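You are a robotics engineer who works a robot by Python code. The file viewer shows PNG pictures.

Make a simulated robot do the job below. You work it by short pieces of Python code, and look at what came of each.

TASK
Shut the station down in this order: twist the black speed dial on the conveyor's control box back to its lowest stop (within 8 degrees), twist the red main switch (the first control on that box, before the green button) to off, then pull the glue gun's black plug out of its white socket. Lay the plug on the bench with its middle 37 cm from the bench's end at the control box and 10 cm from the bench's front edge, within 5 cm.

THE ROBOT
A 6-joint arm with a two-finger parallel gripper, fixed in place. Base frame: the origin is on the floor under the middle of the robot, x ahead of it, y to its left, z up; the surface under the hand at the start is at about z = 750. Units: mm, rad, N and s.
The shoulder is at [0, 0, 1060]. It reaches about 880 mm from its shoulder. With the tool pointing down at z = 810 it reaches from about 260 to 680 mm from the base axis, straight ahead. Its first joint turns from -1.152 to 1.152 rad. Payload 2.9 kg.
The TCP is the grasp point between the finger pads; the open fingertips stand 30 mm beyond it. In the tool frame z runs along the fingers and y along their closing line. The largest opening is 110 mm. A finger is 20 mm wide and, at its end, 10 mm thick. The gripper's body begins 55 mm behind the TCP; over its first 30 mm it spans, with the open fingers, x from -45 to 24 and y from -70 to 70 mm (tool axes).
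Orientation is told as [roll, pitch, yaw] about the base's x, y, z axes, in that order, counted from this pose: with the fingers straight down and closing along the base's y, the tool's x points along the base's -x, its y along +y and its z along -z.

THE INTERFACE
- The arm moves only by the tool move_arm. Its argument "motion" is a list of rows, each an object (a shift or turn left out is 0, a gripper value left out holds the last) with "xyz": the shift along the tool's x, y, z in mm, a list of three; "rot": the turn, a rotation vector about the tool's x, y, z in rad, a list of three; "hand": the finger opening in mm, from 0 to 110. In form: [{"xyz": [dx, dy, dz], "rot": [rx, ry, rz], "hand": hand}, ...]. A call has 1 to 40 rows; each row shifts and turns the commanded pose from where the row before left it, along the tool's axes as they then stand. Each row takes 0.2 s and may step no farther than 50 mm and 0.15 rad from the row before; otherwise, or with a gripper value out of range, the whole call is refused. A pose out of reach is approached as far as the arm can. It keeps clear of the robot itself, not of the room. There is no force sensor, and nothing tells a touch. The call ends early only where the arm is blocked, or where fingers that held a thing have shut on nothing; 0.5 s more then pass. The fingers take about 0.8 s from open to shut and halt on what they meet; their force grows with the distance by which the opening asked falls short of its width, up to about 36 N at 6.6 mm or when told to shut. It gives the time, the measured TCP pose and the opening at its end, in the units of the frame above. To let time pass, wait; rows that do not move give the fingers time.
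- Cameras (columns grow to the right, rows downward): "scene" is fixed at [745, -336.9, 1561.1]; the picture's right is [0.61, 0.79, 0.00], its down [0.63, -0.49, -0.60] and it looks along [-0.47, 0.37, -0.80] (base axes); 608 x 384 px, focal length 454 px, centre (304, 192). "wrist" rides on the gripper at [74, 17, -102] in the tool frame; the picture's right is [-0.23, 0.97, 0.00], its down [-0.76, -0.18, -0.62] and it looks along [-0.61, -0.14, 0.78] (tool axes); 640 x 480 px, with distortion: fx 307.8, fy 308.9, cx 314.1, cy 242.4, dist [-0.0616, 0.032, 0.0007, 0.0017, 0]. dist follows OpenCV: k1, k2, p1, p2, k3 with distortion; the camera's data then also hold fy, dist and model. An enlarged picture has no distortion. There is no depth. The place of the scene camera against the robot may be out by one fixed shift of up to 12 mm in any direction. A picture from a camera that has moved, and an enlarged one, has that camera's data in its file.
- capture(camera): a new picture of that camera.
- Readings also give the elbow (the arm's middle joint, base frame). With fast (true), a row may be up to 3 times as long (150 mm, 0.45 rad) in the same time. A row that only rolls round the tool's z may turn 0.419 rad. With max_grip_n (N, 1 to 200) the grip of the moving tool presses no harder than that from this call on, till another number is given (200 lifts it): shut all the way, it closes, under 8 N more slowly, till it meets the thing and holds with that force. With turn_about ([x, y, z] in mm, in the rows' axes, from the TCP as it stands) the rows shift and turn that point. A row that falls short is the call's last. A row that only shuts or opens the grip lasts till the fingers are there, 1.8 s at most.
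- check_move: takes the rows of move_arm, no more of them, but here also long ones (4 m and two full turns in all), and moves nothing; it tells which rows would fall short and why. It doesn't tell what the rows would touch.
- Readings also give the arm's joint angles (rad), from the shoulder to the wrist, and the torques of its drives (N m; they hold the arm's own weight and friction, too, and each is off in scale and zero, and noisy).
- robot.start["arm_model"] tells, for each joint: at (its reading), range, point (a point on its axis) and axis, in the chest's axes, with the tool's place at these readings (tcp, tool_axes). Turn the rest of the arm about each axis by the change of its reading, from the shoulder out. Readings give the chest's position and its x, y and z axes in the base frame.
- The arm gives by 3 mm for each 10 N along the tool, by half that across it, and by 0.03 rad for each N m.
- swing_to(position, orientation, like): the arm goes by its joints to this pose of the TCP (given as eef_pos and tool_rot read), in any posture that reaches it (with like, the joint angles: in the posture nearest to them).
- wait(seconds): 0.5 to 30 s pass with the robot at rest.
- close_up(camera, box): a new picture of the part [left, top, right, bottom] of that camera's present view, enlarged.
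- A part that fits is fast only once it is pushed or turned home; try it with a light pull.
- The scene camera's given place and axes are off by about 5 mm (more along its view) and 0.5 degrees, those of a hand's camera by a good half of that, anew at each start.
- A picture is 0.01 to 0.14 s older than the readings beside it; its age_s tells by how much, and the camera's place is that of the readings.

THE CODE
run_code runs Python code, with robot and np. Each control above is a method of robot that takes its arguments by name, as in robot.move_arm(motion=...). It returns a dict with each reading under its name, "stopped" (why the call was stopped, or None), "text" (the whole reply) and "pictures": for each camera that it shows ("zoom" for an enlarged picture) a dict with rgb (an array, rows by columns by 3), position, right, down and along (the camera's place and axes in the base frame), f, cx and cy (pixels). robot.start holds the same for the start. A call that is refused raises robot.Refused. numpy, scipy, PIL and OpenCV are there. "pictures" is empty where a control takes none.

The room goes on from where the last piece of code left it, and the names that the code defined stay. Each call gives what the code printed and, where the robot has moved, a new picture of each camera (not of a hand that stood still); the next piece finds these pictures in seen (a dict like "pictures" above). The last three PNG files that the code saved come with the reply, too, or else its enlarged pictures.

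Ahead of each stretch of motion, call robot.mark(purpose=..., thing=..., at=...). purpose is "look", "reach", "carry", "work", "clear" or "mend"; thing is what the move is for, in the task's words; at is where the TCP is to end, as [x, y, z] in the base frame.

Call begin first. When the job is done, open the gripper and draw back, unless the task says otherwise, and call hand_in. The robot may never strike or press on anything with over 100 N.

Request:
begin()

```text
The code runs in /workdir/runs/start0.
time_s: 0.0
eef_pos: [497.4, 109.4, 1122.0]
tool_rot: [0.0, 0.001, -0.001]
grip_width: 109.9
joint angles: [-0.218, 0.492, 0.0, 1.321, 0.0, 1.328, 0.218]
joint torques: [-0.2, -13.92, 0.41, -5.8, -0.08, 0.08, 0.03]
elbow: [194.1, 47.0, 1368.4]
chest position: [0.0, -0.1, 1060.3]
chest axes: [[1.0, 0.0, 0.0], [0.0, 1.0, 0.0], [0.0, 0.0, 1.0]]
at 0 s; pictures: scene, wrist
```

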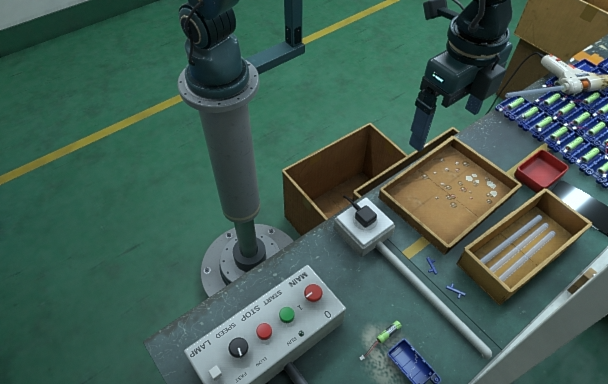

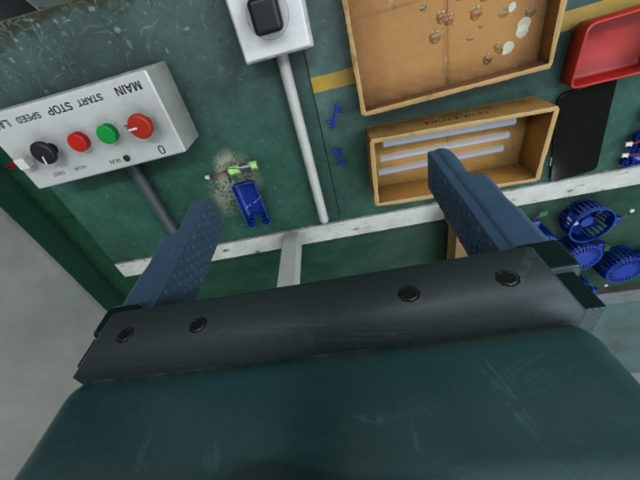

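```python
import numpy as np, cv2
from PIL import Image
print({k:(v if k!='pictures' else None) for k,v in robot.start.items()})
for c,p in robot.start['pictures'].items():
    print(c,{k:v for k,v in p.items() if k!='rgb'})
z1=robot.close_up(camera='scene',box=[170,250,360,384])
z2=robot.close_up(camera='scene',box=[315,180,415,260])
z3=robot.close_up(camera='wrist',box=[0,50,210,210])
for z in (z1,z2,z3):
    p=z['pictures']['zoom'];print(p['rgb'].shape,{k:v for k,v in p.items() if k!='rgb'})
```

```text
{'stopped': None, 'text': 'time_s: 0.0\neef_pos: [497.4, 109.4, 1122.0]\ntool_rot: [0.0, 0.001, -0.001]\ngrip_width: 109.9\njoint angles: [-0.218, 0.492, 0.0, 1.321, 0.0, 1.328, 0.218]\njoint torques: [-0.2, -13.92, 0.41, -5.8, -0.08, 0.08, 0.03]\nelbow: [194.1, 47.0, 1368.4]\nchest position: [0.0, -0.1, 1060.3]\nchest axes: [[1.0, 0.0, 0.0], [0.0, 1.0, 0.0], [0.0, 0.0, 1.0]]', 'time_s': 0.0, 'eef_pos': [497.4, 109.4, 1122.0], 'tool_rot': [0.0, 0.001, -0.001], 'grip_width': 109.9, 'joint angles': [-0.218, 0.492, 0.0, 1.321, 0.0, 1.328, 0.218], 'joint torques': [-0.2, -13.92, 0.41, -5.8, -0.08, 0.08, 0.03], 'elbow': [194.1, 47.0, 1368.4], 'chest position': [0.0, -0.1, 1060.3], 'chest axes': [[1.0, 0.0, 0.0], [0.0, 1.0, 0.0], [0.0, 0.0, 1.0]], 'pictures': None, 'arm_model': {'at': [-0.21817, 0.49166, 0.0, 1.32121, 0.0, 1.32889, 0.21799], 'range': [[-1.11701, 1.11701], [-1.46608, 2.05949], [0.0, 0.0], [0.03491, 2.56563], [-1.46608, 1.46608], [-2.00713, 2.00713], [-3.00197, 3.00197]], 'point': [[0.0, 0.0, -119.0], [0.0, 0.0, 0.0], [50.8, 11.3, 97.1], [194.3, 43.1, 310.0], [440.1, 97.5, 277.8], [497.6, 110.3, 263.3], [497.6, 110.3, 197.3]], 'axis': [[0.0, 0.0, -1.0], [-0.2164, 0.9763, 0.0], [0.0, 0.0, 0.0], [-0.2164, 0.9763, 0.0], [-0.2339, -0.0518, -0.9709], [-0.2163, 0.9763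, 0.0], [0.0, 0.0, -1.0]], 'slides': [False, False, False, False, False, False, False], 'tcp': [497.6, 110.3, 62.3], 'tool_axes': [[-1.0, 0.0, 0.0], [0.0, 1.0, 0.0], [0.0, 0.0, -1.0]]}}
scene {'position': array([ 745. , -336.9, 1561.1]), 'right': array([0.614 , 0.7893, 0.    ]), 'down': array([ 0.6309, -0.4908, -0.6008]), 'along': array([-0.4742,  0.3689, -0.7994]), 'f': 453.6, 'cx': 304.0, 'cy': 192.0, 'age_s': 0.037}
wrist {'position': array([ 424.3,  127.7, 1224.2]), 'right': array([2.281e-01, 9.737e-01, 9.000e-04]), 'down': array([ 0.7611, -0.1789,  0.6235]), 'along': array([ 0.6072, -0.1415, -0.7819]), 'f': 307.8, 'cx': 314.1, 'cy': 242.4, 'fy': 308.9, 'dist': array([-0.0616,  0.032 ,  0.0007,  0.0017,  0.    ]), 'model': 'radial', 'age_s': 0.029}
(384, 608, 3) {'position': array([ 745. , -336.9, 1561.1]), 'right': array([0.614 , 0.7893, 0.    ]), 'down': array([ 0.6309, -0.4908, -0.6008]), 'along': array([-0.4742,  0.3689, -0.7994]), 'f': 1300.0, 'cx': 415.8, 'cy': -166.2, 'age_s': 0.037}
(384, 608, 3) {'position': array([ 745. , -336.9, 1561.1]), 'right': array([0.614 , 0.7893, 0.    ]), 'down': array([ 0.6309, -0.4908, -0.6008]), 'along': array([-0.4742,  0.3689, -0.7994]), 'f': 2177.5, 'cx': 11.2, 'cy': 57.6, 'age_s': 0.037}
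(480, 640, 3) {'position': array([ 424.3,  127.7, 1224.2]), 'right': array([2.281e-01, 9.737e-01, 9.000e-04]), 'down': array([ 0.7611, -0.1789,  0.6235]), 'along': array([ 0.6072, -0.1415, -0.7819]), 'f': 891.0, 'cx': 942.8, 'cy': 574.2, 'age_s': 0.029}
at 0 s; pictures: 002_zoom.png, 003_zoom.png, 004_zoom.png
```

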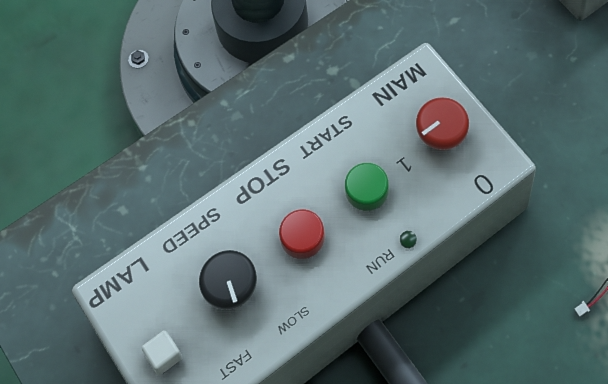

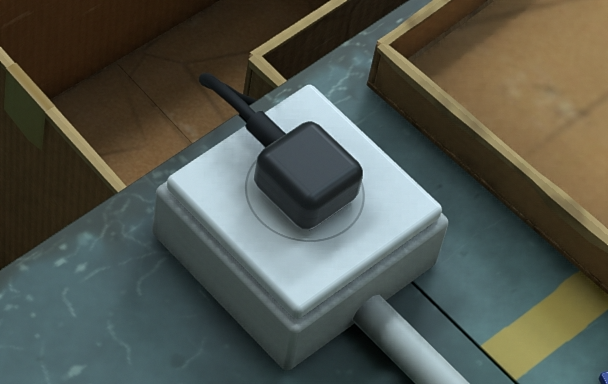

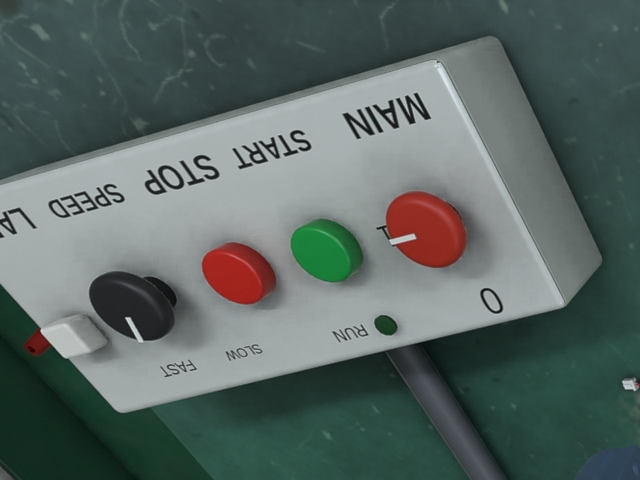

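```python
Z1,Z2,Z3=[z['pictures']['zoom'] for z in (z1,z2,z3)]
S0=robot.start['pictures']['scene'];W0=robot.start['pictures']['wrist']
def ray(p,u,v):
    if 'dist' in p and p.get('dist') is not None:
        K=np.array([[p['f'],0,p['cx']],[0,p.get('fy',p['f']),p['cy']],[0,0,1]])
        x,y=cv2.undistortPoints(np.array([[[u,v]]],float),K,np.array(p['dist']))[0,0]
    else:
        x=(u-p['cx'])/p['f'];y=(v-p['cy'])/p['f']
    d=x*np.array(p['right'])+y*np.array(p['down'])+np.array(p['along'])
    return np.array(p['position'],float),d/np.linalg.norm(d)
def onz(p,u,v,z):
    o,d=ray(p,u,v);return o+d*(z-o[2])/d[2]
def tri(*obs):
    A=np.zeros((3,3));b=np.zeros(3);R=[ray(*o) for o in obs]
    for o,d in R:
        M=np.eye(3)-np.outer(d,d);A+=M;b+=M@o
    x=np.linalg.solve(A,b)
    return x.round(1),[round(float(np.linalg.norm(np.cross(x-o,d))),1) for o,d in R]
def proj(p,X):
    d=np.array(X,float)-p['position'];x=d@p['right']/(d@p['along']);y=d@p['down']/(d@p['along'])
    if p.get('dist') is not None:
        k1,k2,p1,p2,k3=p['dist'];r2=x*x+y*y;s=1+k1*r2+k2*r2*r2
        x,y=x*s+2*p1*x*y+p2*(r2+2*x*x),y*s+p1*(r2+2*y*y)+2*p2*x*y
    return np.array([p['cx']+p['f']*x,p['cy']+p.get('fy',p['f'])*y])
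print('main',tri((Z1,442,122),(Z3,425,229)))
print('green',tri((Z1,366,184),(Z3,324,251)))
print('stop',tri((Z1,301,231),(Z3,236,274)))
print('speed',tri((Z1,227,276),(Z3,130,305)))
print('speed tip',tri((Z1,234,302),(Z3,140,340)))
print('main tip',tri((Z1,422,133),(Z3,390,242)))
print('box c1',tri((Z1,428,43),(Z3,439,62)))
print('box c2',tri((Z1,535,168),(Z3,562,306)))
print('0',tri((Z1,484,184),(Z3,491,300)))
print('led',tri((Z1,408,239),(Z3,386,325)))
Z4=robot.close_up(camera='wrist',box=[210,0,330,90])['pictures']['zoom']
Z5=robot.close_up(camera='scene',box=[120,280,280,384])['pictures']['zoom']
Z6=robot.close_up(camera='scene',box=[250,150,450,300])['pictures']['zoom']
```

```text
main (array([ 493. , -119.6,  828.3]), [1.0, 1.0])
green (array([ 492.8, -176.6,  817.6]), [1.4, 1.4])
stop (array([ 492.6, -223.3,  817.2]), [1.6, 1.6])
speed (array([ 491.9, -272.3,  827.3]), [1.9, 1.9])
speed tip (array([ 507. , -277.5,  830.5]), [1.5, 1.5])
main tip (array([ 493.2, -134.7,  833.2]), [1.4, 1.4])
box c1 (array([438.2, -87.1, 809.4]), [1.0, 1.0])
box c2 (array([543.9, -88.2, 809.2]), [0.6, 0.6])
0 (array([ 533.1, -119.3,  810.1]), [0.7, 0.7])
led (array([ 532.2, -175.7,  810.5]), [1.2, 1.2])
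at 0 s; pictures: 005_zoom.png, 006_zoom.png, 007_zoom.png
```

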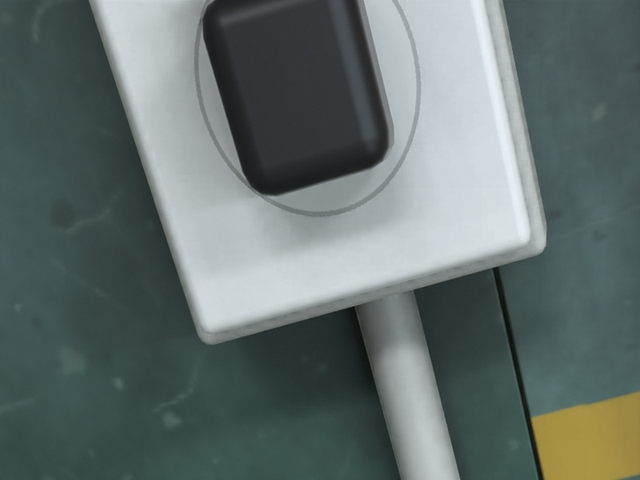

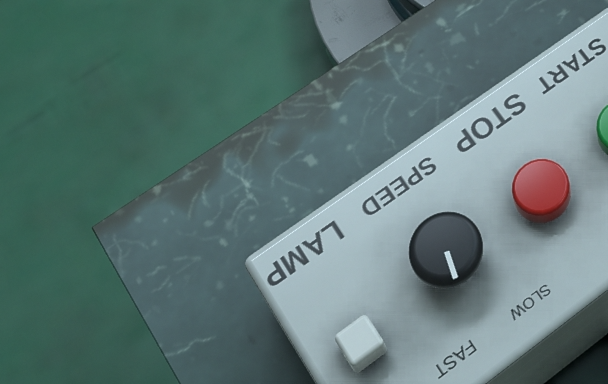

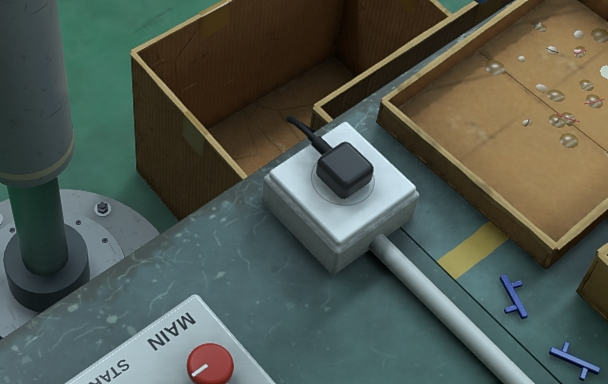

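```python
def rect(p,z,x0,x1,y0,y1,s=4,name=None,grid=20):
    # view from above, x up, y left
    xs=np.arange(x1,x0,-1/s);ys=np.arange(y1,y0,-1/s)
    X,Y=np.meshgrid(xs,ys,indexing='ij')
    d=np.stack([X,Y,np.full_like(X,z)],-1)-p['position']
    x=d@p['right']/(d@p['along']);y=d@p['down']/(d@p['along'])
    if p.get('dist') is not None:
        k1,k2,p1,p2,k3=p['dist'];r2=x*x+y*y;sc=1+k1*r2+k2*r2*r2
        x,y=x*sc+2*p1*x*y+p2*(r2+2*x*x),y*sc+p1*(r2+2*y*y)+2*p2*x*y
    u=p['cx']+p['f']*x;v=p['cy']+p.get('fy',p['f'])*y
    im=cv2.remap(np.ascontiguousarray(p['rgb']),u.astype('f4'),v.astype('f4'),cv2.INTER_CUBIC)
    if grid:
        for gx in range(int(np.ceil(x0/grid))*grid,int(x1),grid):
            r=int((x1-gx)*s);cv2.line(im,(0,r),(12,r),(255,255,0),1);cv2.putText(im,str(gx),(14,r+4),0,0.35,(255,255,0))
        for gy in range(int(np.ceil(y0/grid))*grid,int(y1),grid):
            c=int((y1-gy)*s);cv2.line(im,(c,0),(c,12),(255,255,0),1);cv2.putText(im,str(gy),(c-14,24),0,0.35,(255,255,0))
            for gx in range(int(np.ceil(x0/grid))*grid,int(x1),grid):
                cv2.circle(im,(c,int((x1-gx)*s)),1,(255,255,0),-1)
    if name: Image.fromarray(im).save(name)
    return im
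print('bench corner',onz(Z5,93,228,750),onz(Z5,177,383,750),onz(Z5,434,2,750),onz(Z6,1,333,750),onz(Z6,260,168,750),onz(Z6,380,88,750))
print('socket',tri((Z2,294,313),(Z4,205,334)),tri((Z2,442,209),(Z4,530,243)))
print('yellow',tri((Z2,485,348),(Z4,533,418)))
print('plug',tri((Z2,309,203),(Z4,261,186)),tri((Z2,360,167),(Z4,380,153)))
rect(Z1,810,420,560,-360,-70,3,'a.png');rect(Z1,830,420,560,-360,-70,3,'b.png');rect(S0,750,300,800,-450,250,1.3,'c.png',50)
```

```text
bench corner [ 351.48575261 -396.640966    750.        ] [ 440.92397727 -397.9805333   750.        ] [ 351.96913025 -201.14436285  750.        ] [ 346.90550409 -206.10383391  750.        ] [352.17951246  47.30637432 750.        ] [352.11785699 186.00792597 750.        ]
socket (array([462. ,  31.4, 788.9]), [1.7, 1.7]) (array([462.6, 113.4, 790.3]), [0.8, 0.8])
yellow (array([507. , 103.7, 745.3]), [0.1, 0.1])
plug (array([436.3,  59.1, 813.8]), [1.4, 1.4]) (array([436.8,  86.5, 815.9]), [1.1, 1.1])
at 0 s; pictures: a.png, b.png, c.png
```

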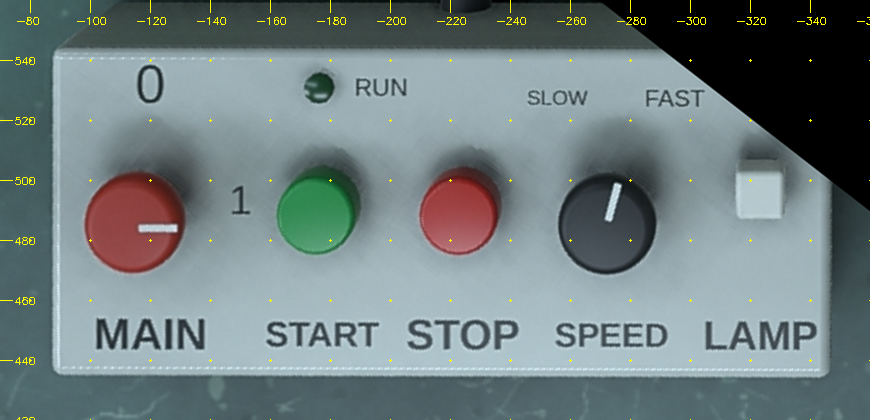

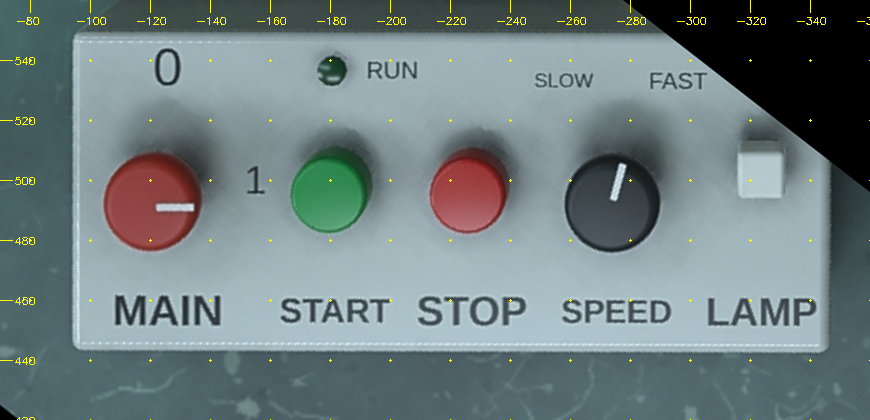

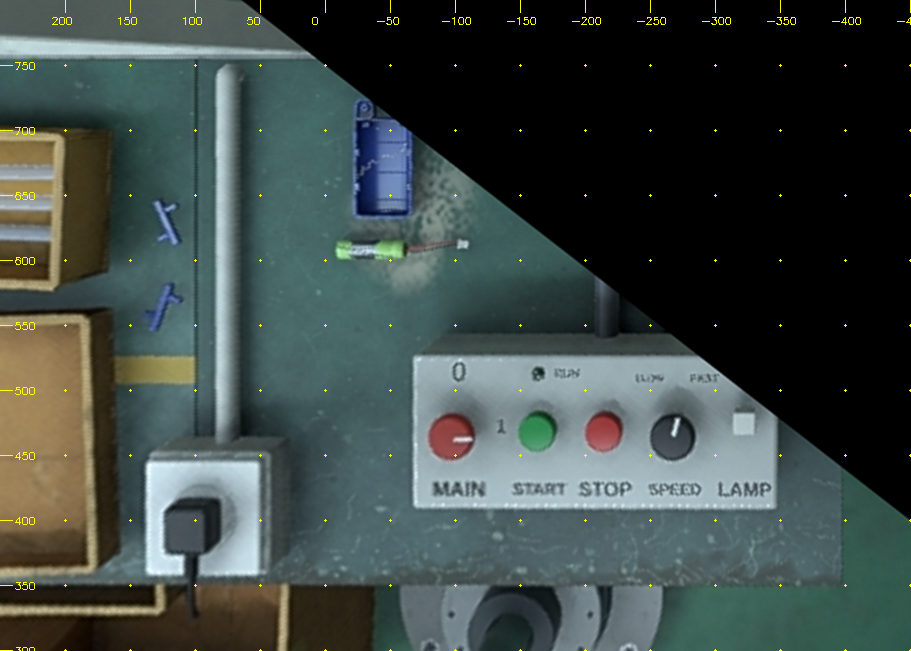

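```python
from scipy.spatial.transform import Rotation as Rot, Slerp
R0=np.diag([-1.,1,-1])
def RR(yaw,pitch=0,roll=0): return Rot.from_euler('xyz',[roll,pitch,yaw],degrees=True).as_matrix()@R0
cmd={'p':np.array([497.5,109.8,1122.1]),'R':RR(0),'h':110.}
def rows_from(poses):
    p,R=cmd['p'],cmd['R'];rows=[]
    for q,Q,h in poses:
        r={'xyz':[float(a) for a in R.T@(q-p)],'rot':[float(a) for a in Rot.from_matrix(R.T@Q).as_rotvec()]}
        if h is not None: r['hand']=float(h)
        rows.append(r);p,R=q,Q
    return rows
def ease(n,a=0.25):
    t=(np.arange(n)+.5)/n;v=np.minimum(1,np.minimum(t,1-t)/a);return np.cumsum(v)/v.sum()
def path(ctrl,R=None,h=None,v=42,w=0.14,rs=(0,1),hs=(0,1),nmin=2):
    # Bezier curve from the commanded pose through control points
    P=np.array([cmd['p']]+[np.array(c,float) for c in ctrl]);R=cmd['R'] if R is None else R
    t=np.linspace(0,1,400)[:,None,None];B=np.repeat(P[None],400,0)
    while B.shape[1]>1:B=B[:,:-1]*(1-t)+B[:,1:]*t
    B=B[:,0];L=np.r_[0,np.cumsum(np.linalg.norm(np.diff(B,axis=0),axis=1))]
    rv=Rot.from_matrix(cmd['R'].T@R).as_rotvec()
    for n in range(nmin,200):
        s=ease(n);fr=np.clip((s-rs[0])/(rs[1]-rs[0]),0,1)
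        if np.diff(np.r_[0,s]).max()*L[-1]<=v and np.diff(np.r_[0,fr]).max()*np.linalg.norm(rv)<=w:break
    out=[]
    for si,f in zip(s,fr):
        q=np.array([np.interp(si*L[-1],L,B[:,k]) for k in range(3)]) if L[-1]>1e-6 else P[-1]
        hh=None if h is None else cmd['h']+(h-cmd['h'])*float(np.clip((si-hs[0])/(hs[1]-hs[0]),0,1))
        out.append((q,cmd['R']@Rot.from_rotvec(rv*f).as_matrix(),hh))
    return out
def run(poses,**kw):
    r=robot.move_arm(motion=rows_from(poses),**kw)
    cmd['p'],cmd['R']=poses[-1][0],poses[-1][1]
    for _,_,h in poses:
        if h is not None:cmd['h']=h
    print(len(poses),'rows',r['stopped'],r['time_s'],r['eef_pos'],np.degrees(r['tool_rot']).round(1),r['grip_width'],r['joint angles'],r['joint torques'])
    return r
ps=path([[492,-272,1010],[492,-272,900]],RR(-90),50)
print(robot.check_move(motion=rows_from(ps))['text'])
robot.mark(purpose='reach',thing='black speed dial',at=[492,-272,847])
r=run(ps)
```

```text
every row is in reach
15 rows None 3.5 [491.8, -272.0, 899.0] [ -0.1  -0.1 -90.1] 50.0 [0.503, 0.873, 0.0, 1.372, 0.002, 0.897, 1.068] [-0.43, -16.56, 0.54, -4.78, -0.11, 0.01, 0.0]
at 4 s; pictures: scene, wrist
```

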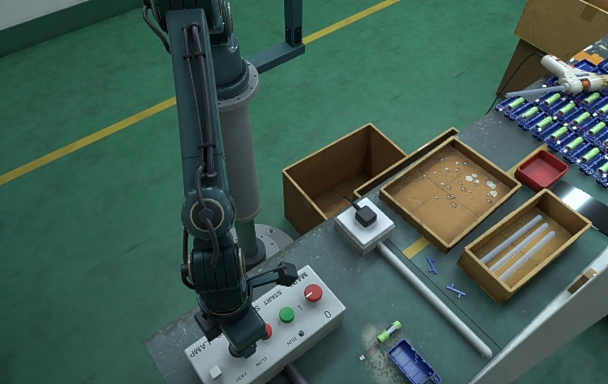

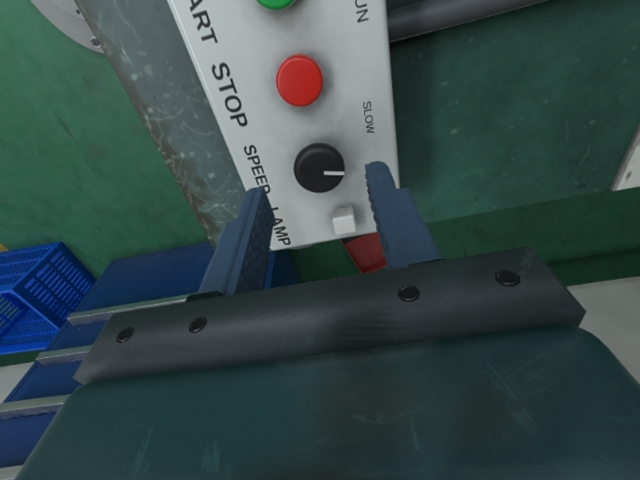

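```python
W1=seen['wrist']
Z7=robot.close_up(camera='wrist',box=[240,115,400,235])['pictures']['zoom']
Image.fromarray(Z7['rgb']).save('a.png')
rect(Z7,831,460,525,-305,-240,8,'b.png',10)
rect(W1,810,420,560,-360,-160,3,'c.png')
for dy in(-25,25):
    for dx in (-10,10):
        print(proj(Z7,np.array(r['eef_pos'])+cmd['R']@[dx,dy,30]))
```

```text
[114.88888024 423.10992154]
[ 62.80472105 292.10885053]
[490.47364937 349.02142589]
[467.95881239 205.03854278]
at 4 s; pictures: a.png, b.png, c.png
```

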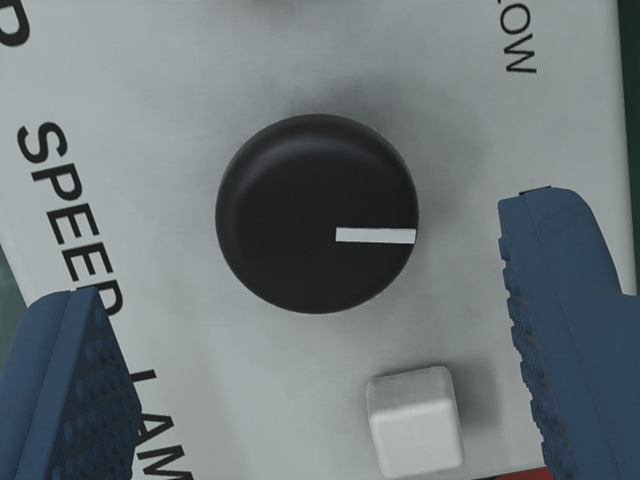

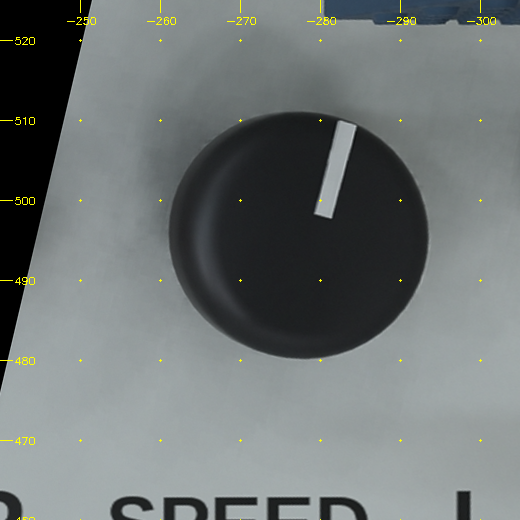

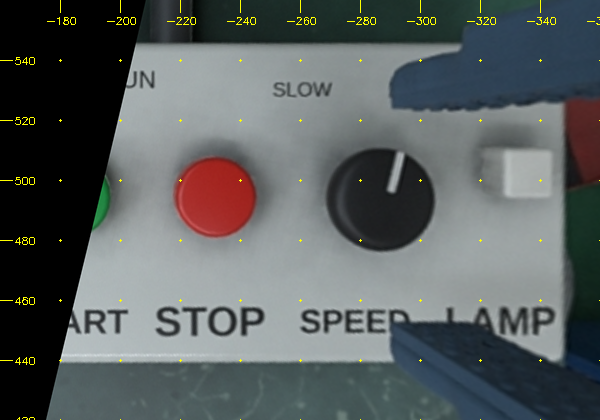

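```python
F1=robot.close_up(camera='wrist',box=[220,170,300,230])['pictures']['zoom']
F2=robot.close_up(camera='wrist',box=[340,145,420,205])['pictures']['zoom']
r1=r
# plane features by template matching on rectified pictures
s=4;bx=(420,560,-360,-70)
ims={n:cv2.cvtColor(rect(p,810,*bx,s,None,0),cv2.COLOR_RGB2GRAY) for n,p in dict(Z1=Z1,Z3=Z3,W1=W1).items()}
PP=dict(Z1=Z1,Z3=Z3,W1=W1)
feats={'MAIN':(449,-120,8,20),'START':(449,-178,7,14),'STOP':(449,-224,7,19),'SPEED':(449,-268,7,13),'0':(532,-120,8,8),'RUN':(531,-199,5,7),'SLOW':(527.5,-256,5,12)}
obs={}
for k,(x,y,hx,hy) in feats.items():
    rr,cc=int((bx[1]-x)*s),int((bx[3]-y)*s)
    T=ims['Z1'][rr-hx*s:rr+hx*s,cc-hy*s:cc+hy*s];obs[k]=[('Z1',proj(Z1,[x,y,810]))]
    for n in('Z3','W1'):
        m=8*s;A=ims[n][rr-hx*s-m:rr+hx*s+m,cc-hy*s-m:cc+hy*s+m]
        M=cv2.matchTemplate(A,T,cv2.TM_CCOEFF_NORMED);_,mx,_,loc=cv2.minMaxLoc(M)
        X=[x-(loc[1]-m)/s,y-(loc[0]-m)/s,810];print(k,n,round(mx,2),X[0]-x,X[1]-y)
        if mx>0.75:obs[k].append((n,proj(PP[n],X)))
```

```text
MAIN Z3 0.97 3.0 0.75
MAIN W1 0.0 8.0 8.0
START Z3 0.97 3.0 1.5
START W1 0.32 4.25 -6.5
STOP Z3 0.96 3.25 2.25
STOP W1 0.95 4.5 -5.75
SPEED Z3 0.97 3.25 3.0
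SPEED W1 0.95 4.5 -4.75
0 Z3 0.98 1.75 1.0
0 W1 0.0 8.0 8.0
RUN Z3 0.96 1.75 2.0
RUN W1 0.34 2.5 -6.25
SLOW Z3 0.93 2.0 3.0
SLOW W1 0.9 2.75 -5.0
at 4 s; pictures: 012_zoom.png, 013_zoom.png
```

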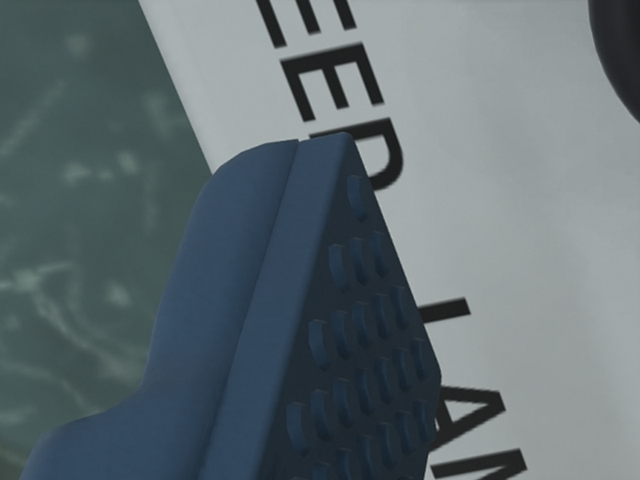

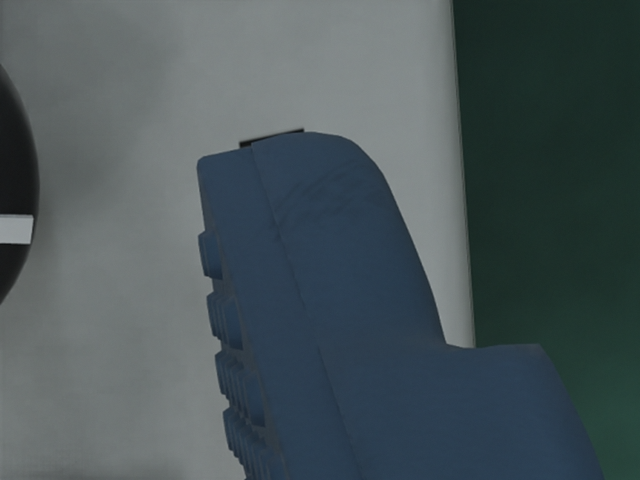

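```python
from scipy.optimize import least_squares
def pose_of(r): 
    a=np.degrees(r['tool_rot']);return np.array(r['eef_pos']),RR(a[2],a[1],a[0])
P0=pose_of(robot.start);P1=pose_of(r1)
V=dict(Z1=(Z1,None),Z2=(Z2,None),Z5=(Z5,None),Z6=(Z6,None),S0=(S0,None),Z3=(Z3,P0),Z4=(Z4,P0),W0=(W0,P0),W1=(W1,P1),Z7=(Z7,P1),F1=(F1,P1),F2=(F2,P1))
def corr(p,P,x):
    q=dict(p)
    if P is None: dp=x[0:3];dR=Rot.from_rotvec(x[3:6]).as_matrix()
    else: dp=P[1]@x[6:9];dR=Rot.from_rotvec(P[1]@x[9:12]).as_matrix()
    q['position']=p['position']+dp
    for k in('right','down','along'):q[k]=dR@p[k]
    return q
obs['sp_tip']=[('Z1',(234,302)),('Z3',(140,340)),('Z7',(415.5,237))]
obs['sp_in']=[('Z1',(229,281)),('Z3',(128,318)),('Z7',(336,235))]
obs['m_tip']=[('Z1',(422.5,133.5)),('Z3',(390,242))]
obs['m_in']=[('Z1',(438.5,122.5)),('Z3',(415,237))]
obs['yellow']=[('Z2',(485,348)),('Z4',(533,418))]
obs['s1']=[('Z2',(294,313)),('Z4',(205,334))]
obs['s2']=[('Z2',(442,209)),('Z4',(530,243))]
keys=list(obs);X0=np.concatenate([tri(*[(V[n][0],*uv) for n,uv in obs[k]])[0] for k in keys])
def res(x):
    C={n:corr(p,P,x) for n,(p,P) in V.items()}
    o=[x[0:3]/7,x[3:6]/0.006,x[6:9]/2.5,x[9:12]/0.004]
    fx,fy,fz=x[12:15];o.append([(fx-7)/3,(fy-1)/1,(fz-30)/1])
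    for n,uv,y in(('F1',(349,133),-25),('F2',(198,158),25),('W0',(208,198),-55),('W0',(428,152),55)):
        p,R=V[n][1];o.append((proj(C[n],p+R@[fx,y+np.sign(y)*fy,fz])-uv)/(C[n]['f']/308)/(0.5 if n[0]=='F' else 1.5))
    for i,k in enumerate(keys):
        for n,uv in obs[k]:
            f0=454 if V[n][1] is None else 308
            o.append((proj(C[n],x[15+3*i:18+3*i])-uv)/(C[n]['f']/f0)/0.4)
    return np.concatenate(o)
sol=least_squares(res,np.r_[np.zeros(12),7,1,30,X0],x_scale='jac');xc=sol.x
sd=np.sqrt(np.diag(np.linalg.inv(sol.jac.T@sol.jac)))
np.set_printoptions(suppress=True,precision=3,linewidth=150)
print(sol.cost,xc[:15],sd[:15])
for i,k in enumerate(keys):print(k,xc[15+3*i:18+3*i],sd[15+3*i:18+3*i])
C={n:corr(p,P,xc) for n,(p,P) in V.items()}
print('dial centre',tri((C['Z1'],227.5,279),(C['Z3'],132,306),(C['Z7'],317.5,213.5)))
print('main centre',tri((C['Z1'],442.5,123.5),(C['Z3'],426.5,229.5)))
print('stop',tri((C['Z1'],301.5,233.5),(C['Z3'],238.5,273),(C['W1'],299.5,80.5)))
```

```text
11.86640331384639 [-1.389 -1.95  -2.962 -0.002  0.001 -0.002  2.043 -2.689 -4.599  0.003  0.001  0.001  9.43   0.633 30.675] [3.73  3.616 4.019 0.005 0.005 0.004 1.262 0.461 1.646 0.002 0.003 0.003 1.178 0.364 0.953]
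MAIN [ 449.654 -124.67   812.483] [0.538 0.929 2.312]
START [ 449.607 -182.236  812.735] [0.504 1.006 2.304]
STOP [ 449.749 -227.775  812.908] [0.441 0.88  2.208]
SPEED [ 449.706 -271.237  812.908] [0.494 1.069 2.346]
0 [ 532.029 -124.705  812.033] [0.632 1.026 2.338]
RUN [ 530.927 -203.168  812.408] [0.538 1.136 2.354]
SLOW [ 527.297 -259.508  812.381] [0.367 1.161 2.341]
sp_tip [ 506.412 -281.778  834.758] [0.329 1.266 2.329]
sp_in [ 495.027 -277.971  835.875] [0.337 1.231 2.333]
m_tip [ 492.474 -139.777  835.173] [0.537 0.972 2.232]
m_in [ 493.007 -127.896  835.211] [0.552 0.959 2.236]
yellow [505.902  99.486 742.689] [1.116 0.86  3.465]
s1 [461.154  26.889 787.713] [0.825 0.791 2.872]
s2 [461.397 109.691 787.169] [1.002 0.726 3.444]
dial centre (array([ 492. , -277.1,  830. ]), [0.3, 0.2, 0.4])
main centre (array([ 492.6, -124.8,  829.1]), [0.3, 0.3])
stop (array([ 492. , -228.3,  818.3]), [0.2, 0.1, 0.1])
at 4 s; pictures: none, as the robot has not moved
```

```python
robot.mark(purpose='reach',thing='black speed dial',at=[492,-276.8,849.5])
ps=path([[492.1,-276.8,885],[492.1,-276.8,849.5]],v=22)
ps.append((ps[-1][0],ps[-1][1],0))
r=run(ps,max_grip_n=10);print(list(r['pictures']))
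```

```text
4 rows None 6.5 [493.0, -276.8, 848.3] [  0.2  -0.1 -89.8] 32.0 [0.511, 0.963, 0.0, 1.372, 0.0, 0.803, 1.058] [0.92, -16.89, 0.25, -3.32, 0.38, 0.88, -0.01]
[]
at 6 s; pictures: scene, wrist
```

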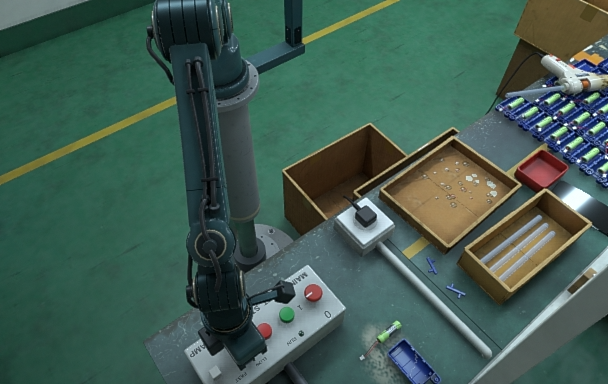

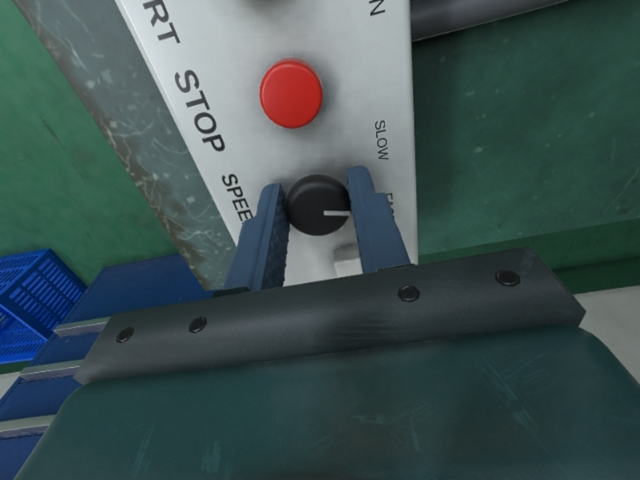

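```python
def knobview(r,z=835.3,name=None,c=None):
    P=pose_of(r);p=robot.close_up(camera='wrist',box=[255,155,383,251])['pictures']['zoom'];q=corr(p,P,xc)
    c=P[0] if c is None else c
    s=10;im=rect(q,z,c[0]-25,c[0]+25,c[1]-25,c[1]+25,s,name,0)
    g=im.min(2).astype(float);rr,cc=np.mgrid[:g.shape[0],:g.shape[1]];X=25-rr/s;Y=25-cc/s
    m=(np.hypot(X,Y)<12)&(g>115)
    pts=np.c_[X[m],Y[m]];mu=pts.mean(0);w,v=np.linalg.eigh(np.cov(pts.T));d=v[:,1]*np.sign(v[:,1]@mu)
    print('pointer by axis %.1f by centroid %.1f'%(np.degrees(np.arctan2(d[1],d[0])),np.degrees(np.arctan2(mu[1],mu[0]))),'hand yaw %.1f'%np.degrees(r['tool_rot'][2]),mu,m.sum())
    return p,P
Z8,P2=knobview(r,name='b.png');Image.fromarray(Z8['rgb']).save('a.png');W2=seen['wrist']
```

```text
pointer by axis -16.2 by centroid -32.9 hand yaw -89.8 [ 4.302 -2.783] 899
at 6 s; pictures: b.png, a.png
```

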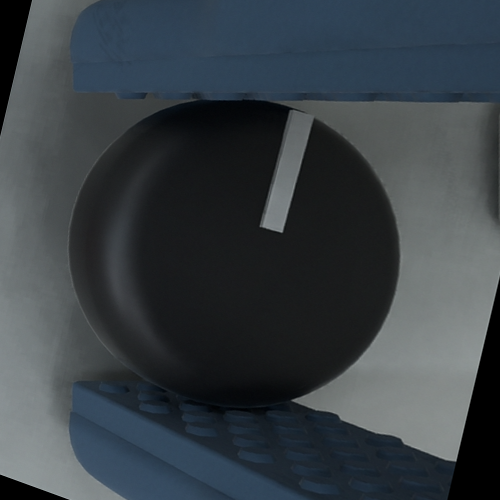

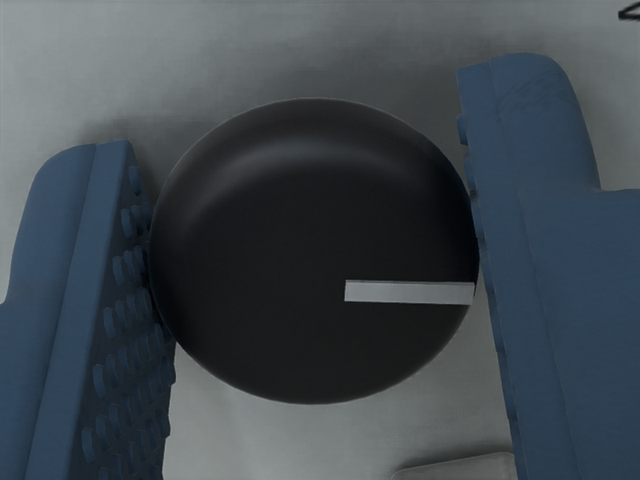

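```python
D=[493.0,-277.1,849.3]
robot.mark(purpose='work',thing='black speed dial',at=D)
r=run(path([D],RR(-25),w=0.14))
Z9,P3=knobview(r,name='b.png')
```

```text
11 rows None 8.9 [493.2, -276.6, 849.3] [  0.1  -0.2 -25.3] 32.1 [0.515, 0.965, 0.0, 1.37, -0.005, 0.806, -0.068] [-0.56, -17.15, 0.34, -4.57, -0.35, 0.09, -0.11]
pointer by axis 49.6 by centroid -6.5 hand yaw -25.3 [ 4.268 -0.487] 671
at 9 s; pictures: scene, wrist, b.png
```

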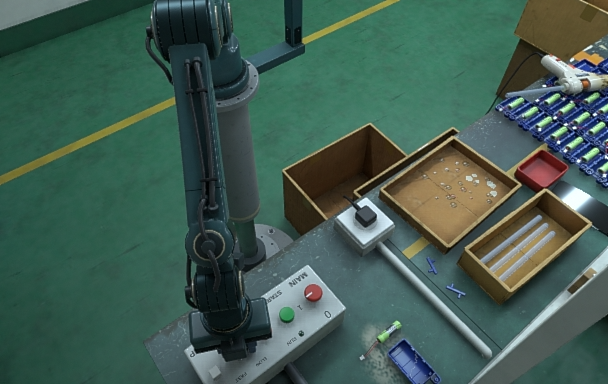

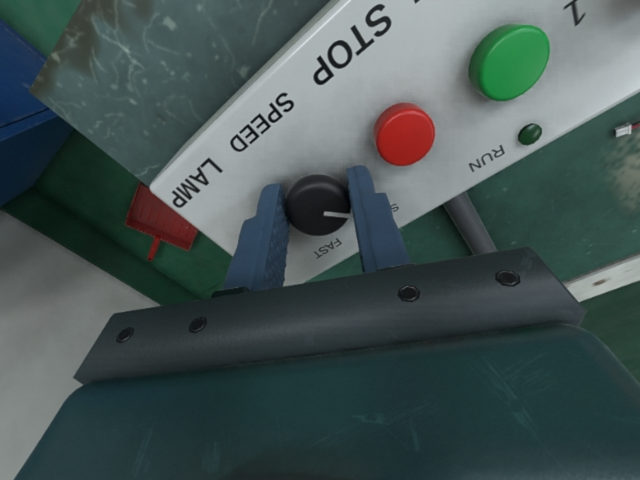

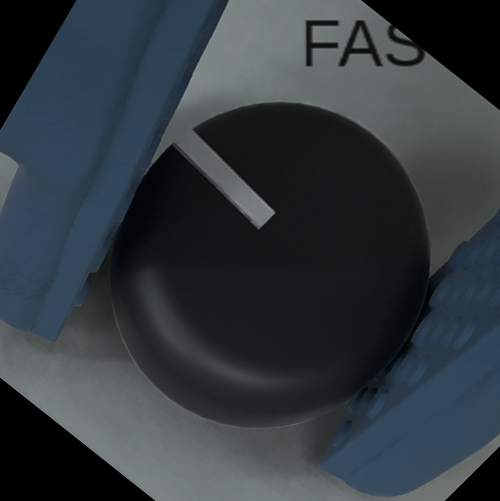

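```python
def pointer(p,P,z=835.3):
    q=corr(p,P,xc);c=P[0];s=10;im=rect(q,z,c[0]-25,c[0]+25,c[1]-25,c[1]+25,s,None,0)
    g=im.min(2).astype(float);rr,cc=np.mgrid[:g.shape[0],:g.shape[1]];X=25-rr/s;Y=25-cc/s
    m=((np.hypot(X,Y)<12.5)&(g>75)).astype('u1')
    n,lab,st,_=cv2.connectedComponentsWithStats(m);m=lab==1+np.argmax(st[1:,4])
    pts=np.c_[X[m],Y[m]];mu=pts.mean(0);w,v=np.linalg.eigh(np.cov(pts.T));d=v[:,1]*np.sign(v[:,1]@mu)
    for _ in range(3):
        t=(pts-mu)@d;nrm=np.array([-d[1],d[0]]);k=(t>t.min()+1)&(t<t.max()-1.5)
        a=np.polyfit(t[k],((pts-mu)@nrm)[k],1)[0];d=d+a*nrm;d/=np.linalg.norm(d)
    return round(float(np.degrees(np.arctan2(d[1],d[0]))),1),c[:2]+mu+d*t.min()
print(pointer(Z8,P2),pointer(Z9,P3))
Image.fromarray(np.hstack([Z8['rgb'],Z9['rgb']])).save('a.png');W3=seen['wrist']
```

```text
(-15.5, array([ 495.065, -278.867])) (44.5, array([ 496.152, -278.266]))
at 9 s; pictures: a.png
```

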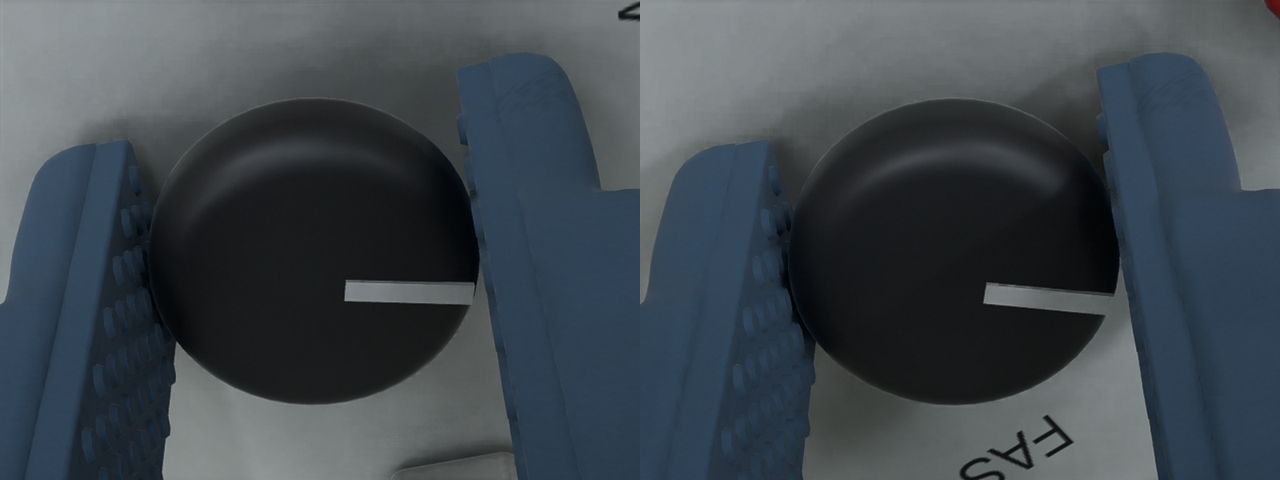

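```python
r=run(path([D],RR(-13),w=0.11))
Z10,P4=knobview(r,name='b.png');print(pointer(Z10,P4))
```

```text
2 rows None 9.7 [493.0, -277.2, 848.7] [  0.1   0.  -13.2] 32.0 [0.513, 0.969, 0.0, 1.361, -0.002, 0.812, -0.281] [-1.06, -17.06, 0.41, -5.16, -0.21, 0.05, -0.14]
pointer by axis 34.7 by centroid 16.9 hand yaw -13.2 [2.694 0.821] 278
(44.9, array([ 494.809, -277.112]))
at 10 s; pictures: scene, wrist, b.png
```

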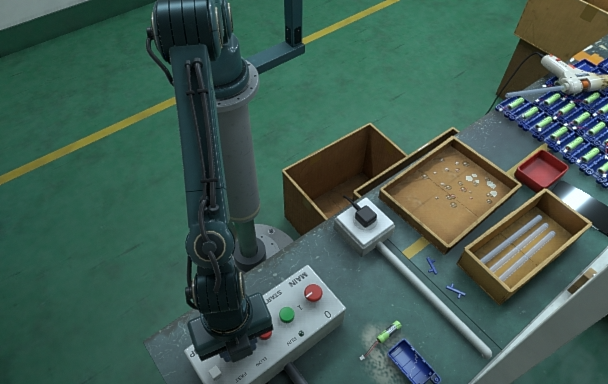

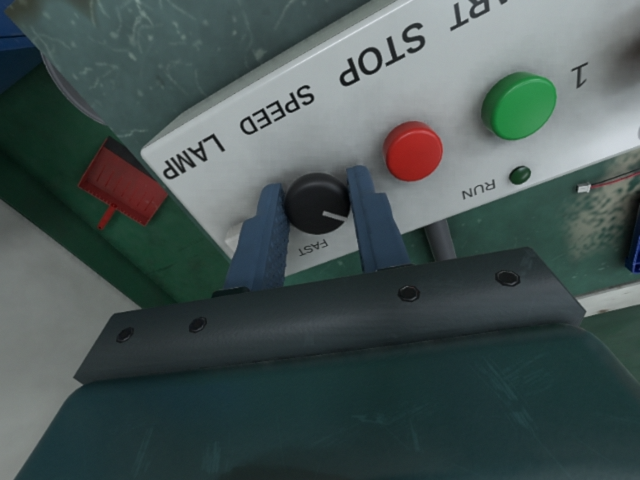

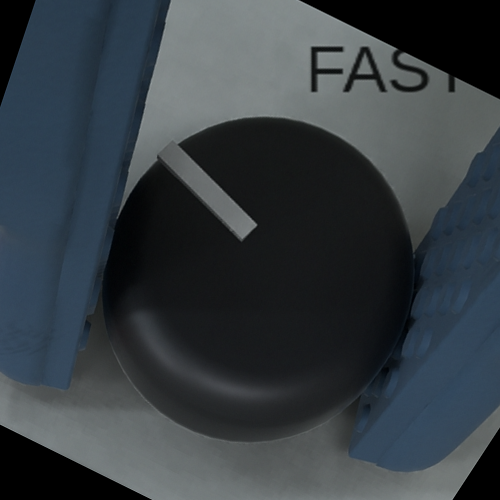

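```python
W4=seen['wrist']
V.update(W2=(W2,P2),W3=(W3,P3),W4=(W4,P4),Z8=(Z8,P2))
C={n:corr(p,P,xc) for n,(p,P) in V.items()}
s=4;zt=812.5
names=['Z1','Z3','W1','W2','W3','W4']
ims={n:cv2.cvtColor(rect(C[n],zt,*bx,s,None,0),cv2.COLOR_RGB2GRAY) for n in names}
feats={'MAIN':(449.5,-124.5,8,20),'START':(449.5,-182,7,14),'STOP':(449.5,-228,7,19),'SPEED':(449.5,-271,7,13),'LAMP':(449.5,-325,7,15),'0':(532,-124.5,8,8),'RUN':(531,-201,5,9),'SLOW':(527.5,-259.5,5,12),'1':(493,-154,7,5),'FAST':(527.5,-297,5,10)}
for k,(x,y,hx,hy) in feats.items():
    rr,cc=int((bx[1]-x)*s),int((bx[3]-y)*s)
    T=ims['Z1'][rr-hx*s:rr+hx*s,cc-hy*s:cc+hy*s];obs[k]=[('Z1',proj(C['Z1'],[x,y,zt]))]
    for n in names[1:]:
        m=5*s;A=ims[n][rr-hx*s-m:rr+hx*s+m,cc-hy*s-m:cc+hy*s+m]
        M=cv2.matchTemplate(A,T,cv2.TM_CCOEFF_NORMED);_,mx,_,loc=cv2.minMaxLoc(M)
        X=[x-(loc[1]-m)/s,y-(loc[0]-m)/s,zt]
        if mx>0.82:obs[k].append((n,proj(C[n],X)));print(k,n,round(mx,2),X[0]-x,X[1]-y,end=' | ')
obs['sp_in'].append(('Z8',(345,291.5)));obs['sp_tip'].append(('Z8',(473.5,294)))
obs['corner']=[('Z5',(93,228)),('W3',(29,89))]
keys=list(obs);X0=np.concatenate([tri(*[(V[n][0],*uv) for n,uv in obs[k]])[0] for k in keys])
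sol=least_squares(res,np.r_[xc[:15],X0],x_scale='jac',loss='soft_l1');xc=sol.x
sd=np.sqrt(np.diag(np.linalg.inv(sol.jac.T@sol.jac)))
print();print(sol.cost,xc[:15],sd[:15])
for i,k in enumerate(keys):print(k,xc[15+3*i:18+3*i],sd[15+3*i:18+3*i])
C={n:corr(p,P,xc) for n,(p,P) in V.items()}
print('dial centre',tri((C['Z1'],227.5,279),(C['Z3'],132,306),(C['Z7'],317.5,213.5)))
print('main centre',tri((C['Z1'],442.5,123.5),(C['Z3'],426.5,229.5)))
```

```text
MAIN Z3 0.99 -0.25 0.0 | START Z3 0.99 0.0 -0.25 | STOP Z3 0.99 0.25 -0.25 | STOP W1 0.98 0.0 0.0 | STOP W2 0.97 0.25 -0.5 | STOP W3 0.96 1.75 -3.0 | STOP W4 0.97 1.0 -2.25 | SPEED Z3 0.98 0.5 -0.25 | SPEED W1 0.96 0.25 0.25 | SPEED W2 0.97 0.5 -0.25 | SPEED W3 0.98 2.0 -3.25 | SPEED W4 0.97 1.25 -2.0 | LAMP W3 0.97 2.5 -3.25 | LAMP W4 0.98 1.5 -1.75 | 0 Z3 0.99 -0.25 0.25 | RUN Z3 0.96 0.0 0.25 | RUN W3 0.96 1.5 -2.25 | RUN W4 0.96 0.0 -2.0 | SLOW Z3 0.93 0.0 0.0 | SLOW W1 0.91 -0.25 0.25 | SLOW W2 0.9 0.25 -0.5 | 1 W4 0.97 0.25 -2.25 | FAST Z3 0.97 0.25 0.25 | FAST W3 0.85 2.0 -2.75 | FAST W4 0.83 0.25 -1.5 | 
60.7565923953106 [ -1.209  -4.487   4.485  -0.     -0.001  -0.005   3.063  -0.553 -11.228   0.005  -0.007   0.003   6.196   2.501  30.422] [3.214 3.552 4.326 0.004 0.004 0.003 0.689 0.207 2.806 0.001 0.003 0.002 1.378 0.589 1.123]
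MAIN [ 451.029 -124.607  818.319] [0.486 0.728 3.   ]
START [ 451.138 -182.344  818.826] [0.452 0.672 2.988]
STOP [ 451.104 -228.63   818.817] [0.256 0.282 2.895]
SPEED [ 451.237 -271.543  819.2  ] [0.268 0.197 2.913]
0 [ 533.899 -124.753  818.629] [0.54  0.727 2.986]
RUN [ 532.935 -201.538  819.026] [0.438 0.428 2.877]
SLOW [ 529.193 -259.962  819.605] [0.287 0.459 2.997]
sp_tip [ 508.174 -282.258  841.96 ] [0.27  0.567 2.983]
sp_in [ 496.651 -278.563  842.863] [0.246 0.524 2.977]
m_tip [ 494.216 -140.071  841.343] [0.476 0.706 2.956]
m_in [ 494.771 -128.146  841.347] [0.483 0.711 2.957]
yellow [508.571  99.932 749.093] [0.985 0.769 3.761]
s1 [463.446  27.524 793.871] [0.747 0.828 3.427]
s2 [463.742 110.421 793.134] [0.856 0.664 3.792]
LAMP [ 451.562 -325.353  819.95 ] [0.503 0.594 3.182]
1 [ 494.482 -153.986  818.016] [0.491 0.71  2.944]
FAST [ 529.338 -297.726  819.458] [0.446 0.343 2.978]
corner [ 351.975 -399.494  755.255] [0.878 1.396 3.515]
dial centre (array([ 493.5, -277.7,  836.7]), [0.1, 0.3, 0.4])
main centre (array([ 494.4, -125. ,  835.3]), [0.3, 0.3])
at 10 s; pictures: none, as the robot has not moved
```

```python
robot.mark(purpose='clear',thing='black speed dial',at=[493,-277.1,880])
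ps=[(cmd['p'],cmd['R'],42.)]+[(np.array([493,-277.1,z]),cmd['R'],None) for z in (858,878)]
r=run(ps)
Mn=[493.7,-124.8,849.3]
robot.mark(purpose='reach',thing='red main switch',at=Mn)
ps=path([[493,-265,915],[493.7,-124.8,915],[493.7,-124.8,915],[493.7,-124.8,878]],RR(-55),48,v=36,rs=(0,0.9))
ps=ps[:-1]+[(np.array([493.7,-124.8,z]),ps[-1][1],48.) for z in (872,858,849.3)]
print(np.array([p[0] for p in ps]))
r=run(ps)
Z11,P5=knobview(r,name='b.png');print(pointer(Z11,P5))
```

```text
3 rows None 11.1 [493.2, -276.4, 880.1] [  0.1   0.  -13.2] 41.7 [0.511, 0.915, 0.0, 1.361, -0.002, 0.867, -0.279] [-0.62, -16.85, 0.21, -5.28, -0.08, 0.15, 0.08]
[[ 493.009 -273.231  884.486]
 [ 493.085 -254.035  896.463]
 [ 493.217 -224.802  904.737]
 [ 493.359 -194.708  909.1  ]
 [ 493.506 -164.327  910.311]
 [ 493.651 -134.644  904.853]
 [ 493.7   -124.894  885.605]
 [ 493.7   -124.8    872.   ]
 [ 493.7   -124.8    858.   ]
 [ 493.7   -124.8    849.3  ]]
10 rows None 13.5 [494.2, -123.4, 848.7] [  0.    0.2 -55.1] 47.9 [0.246, 0.85, 0.0, 1.634, -0.002, 0.658, 0.716] [-0.55, -15.86, 0.31, -4.41, -0.11, 0.05, 0.02]
pointer by axis -96.2 by centroid -80.1 hand yaw -55.1 [  1.804 -10.384] 655
(-142.1, array([ 493.452, -112.581]))
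at 14 s; pictures: scene, wrist, b.png
```

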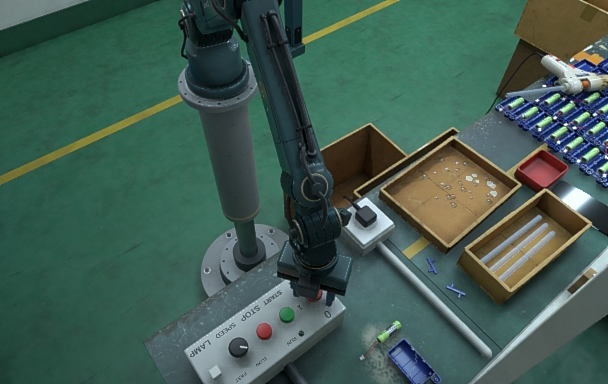

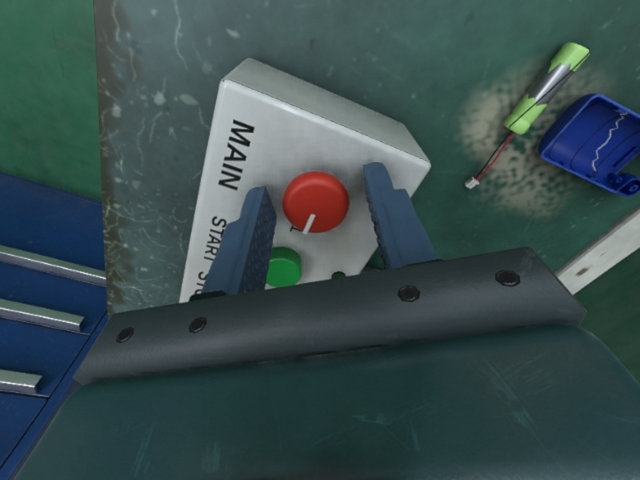

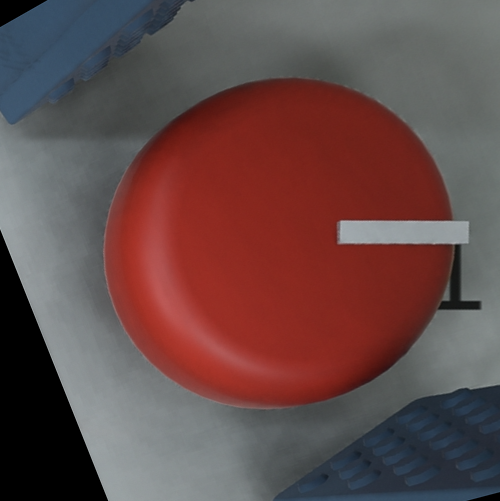

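```python
W5=seen['wrist']
Mn=np.array([493.5,-124.0,849.3])
robot.mark(purpose='work',thing='red main switch',at=list(Mn))
r=run([(Mn,cmd['R'],0)]+[(Mn,Q,h) for _,Q,h in path([Mn],RR(37),w=0.15)],max_grip_n=18)
Z12,P6=knobview(r,z=842,name='b.png')
```

```text
16 rows None 17.9 [493.9, -123.6, 849.7] [-0.1 -0.2 36.2] 31.7 [0.246, 0.848, 0.0, 1.639, -0.003, 0.651, -0.876] [-0.4, -15.69, 0.43, -4.21, -0.23, 0.05, -0.35]
pointer by axis 0.1 by centroid -3.5 hand yaw 36.2 [ 8.193 -0.502] 1578
at 18 s; pictures: scene, wrist, b.png
```

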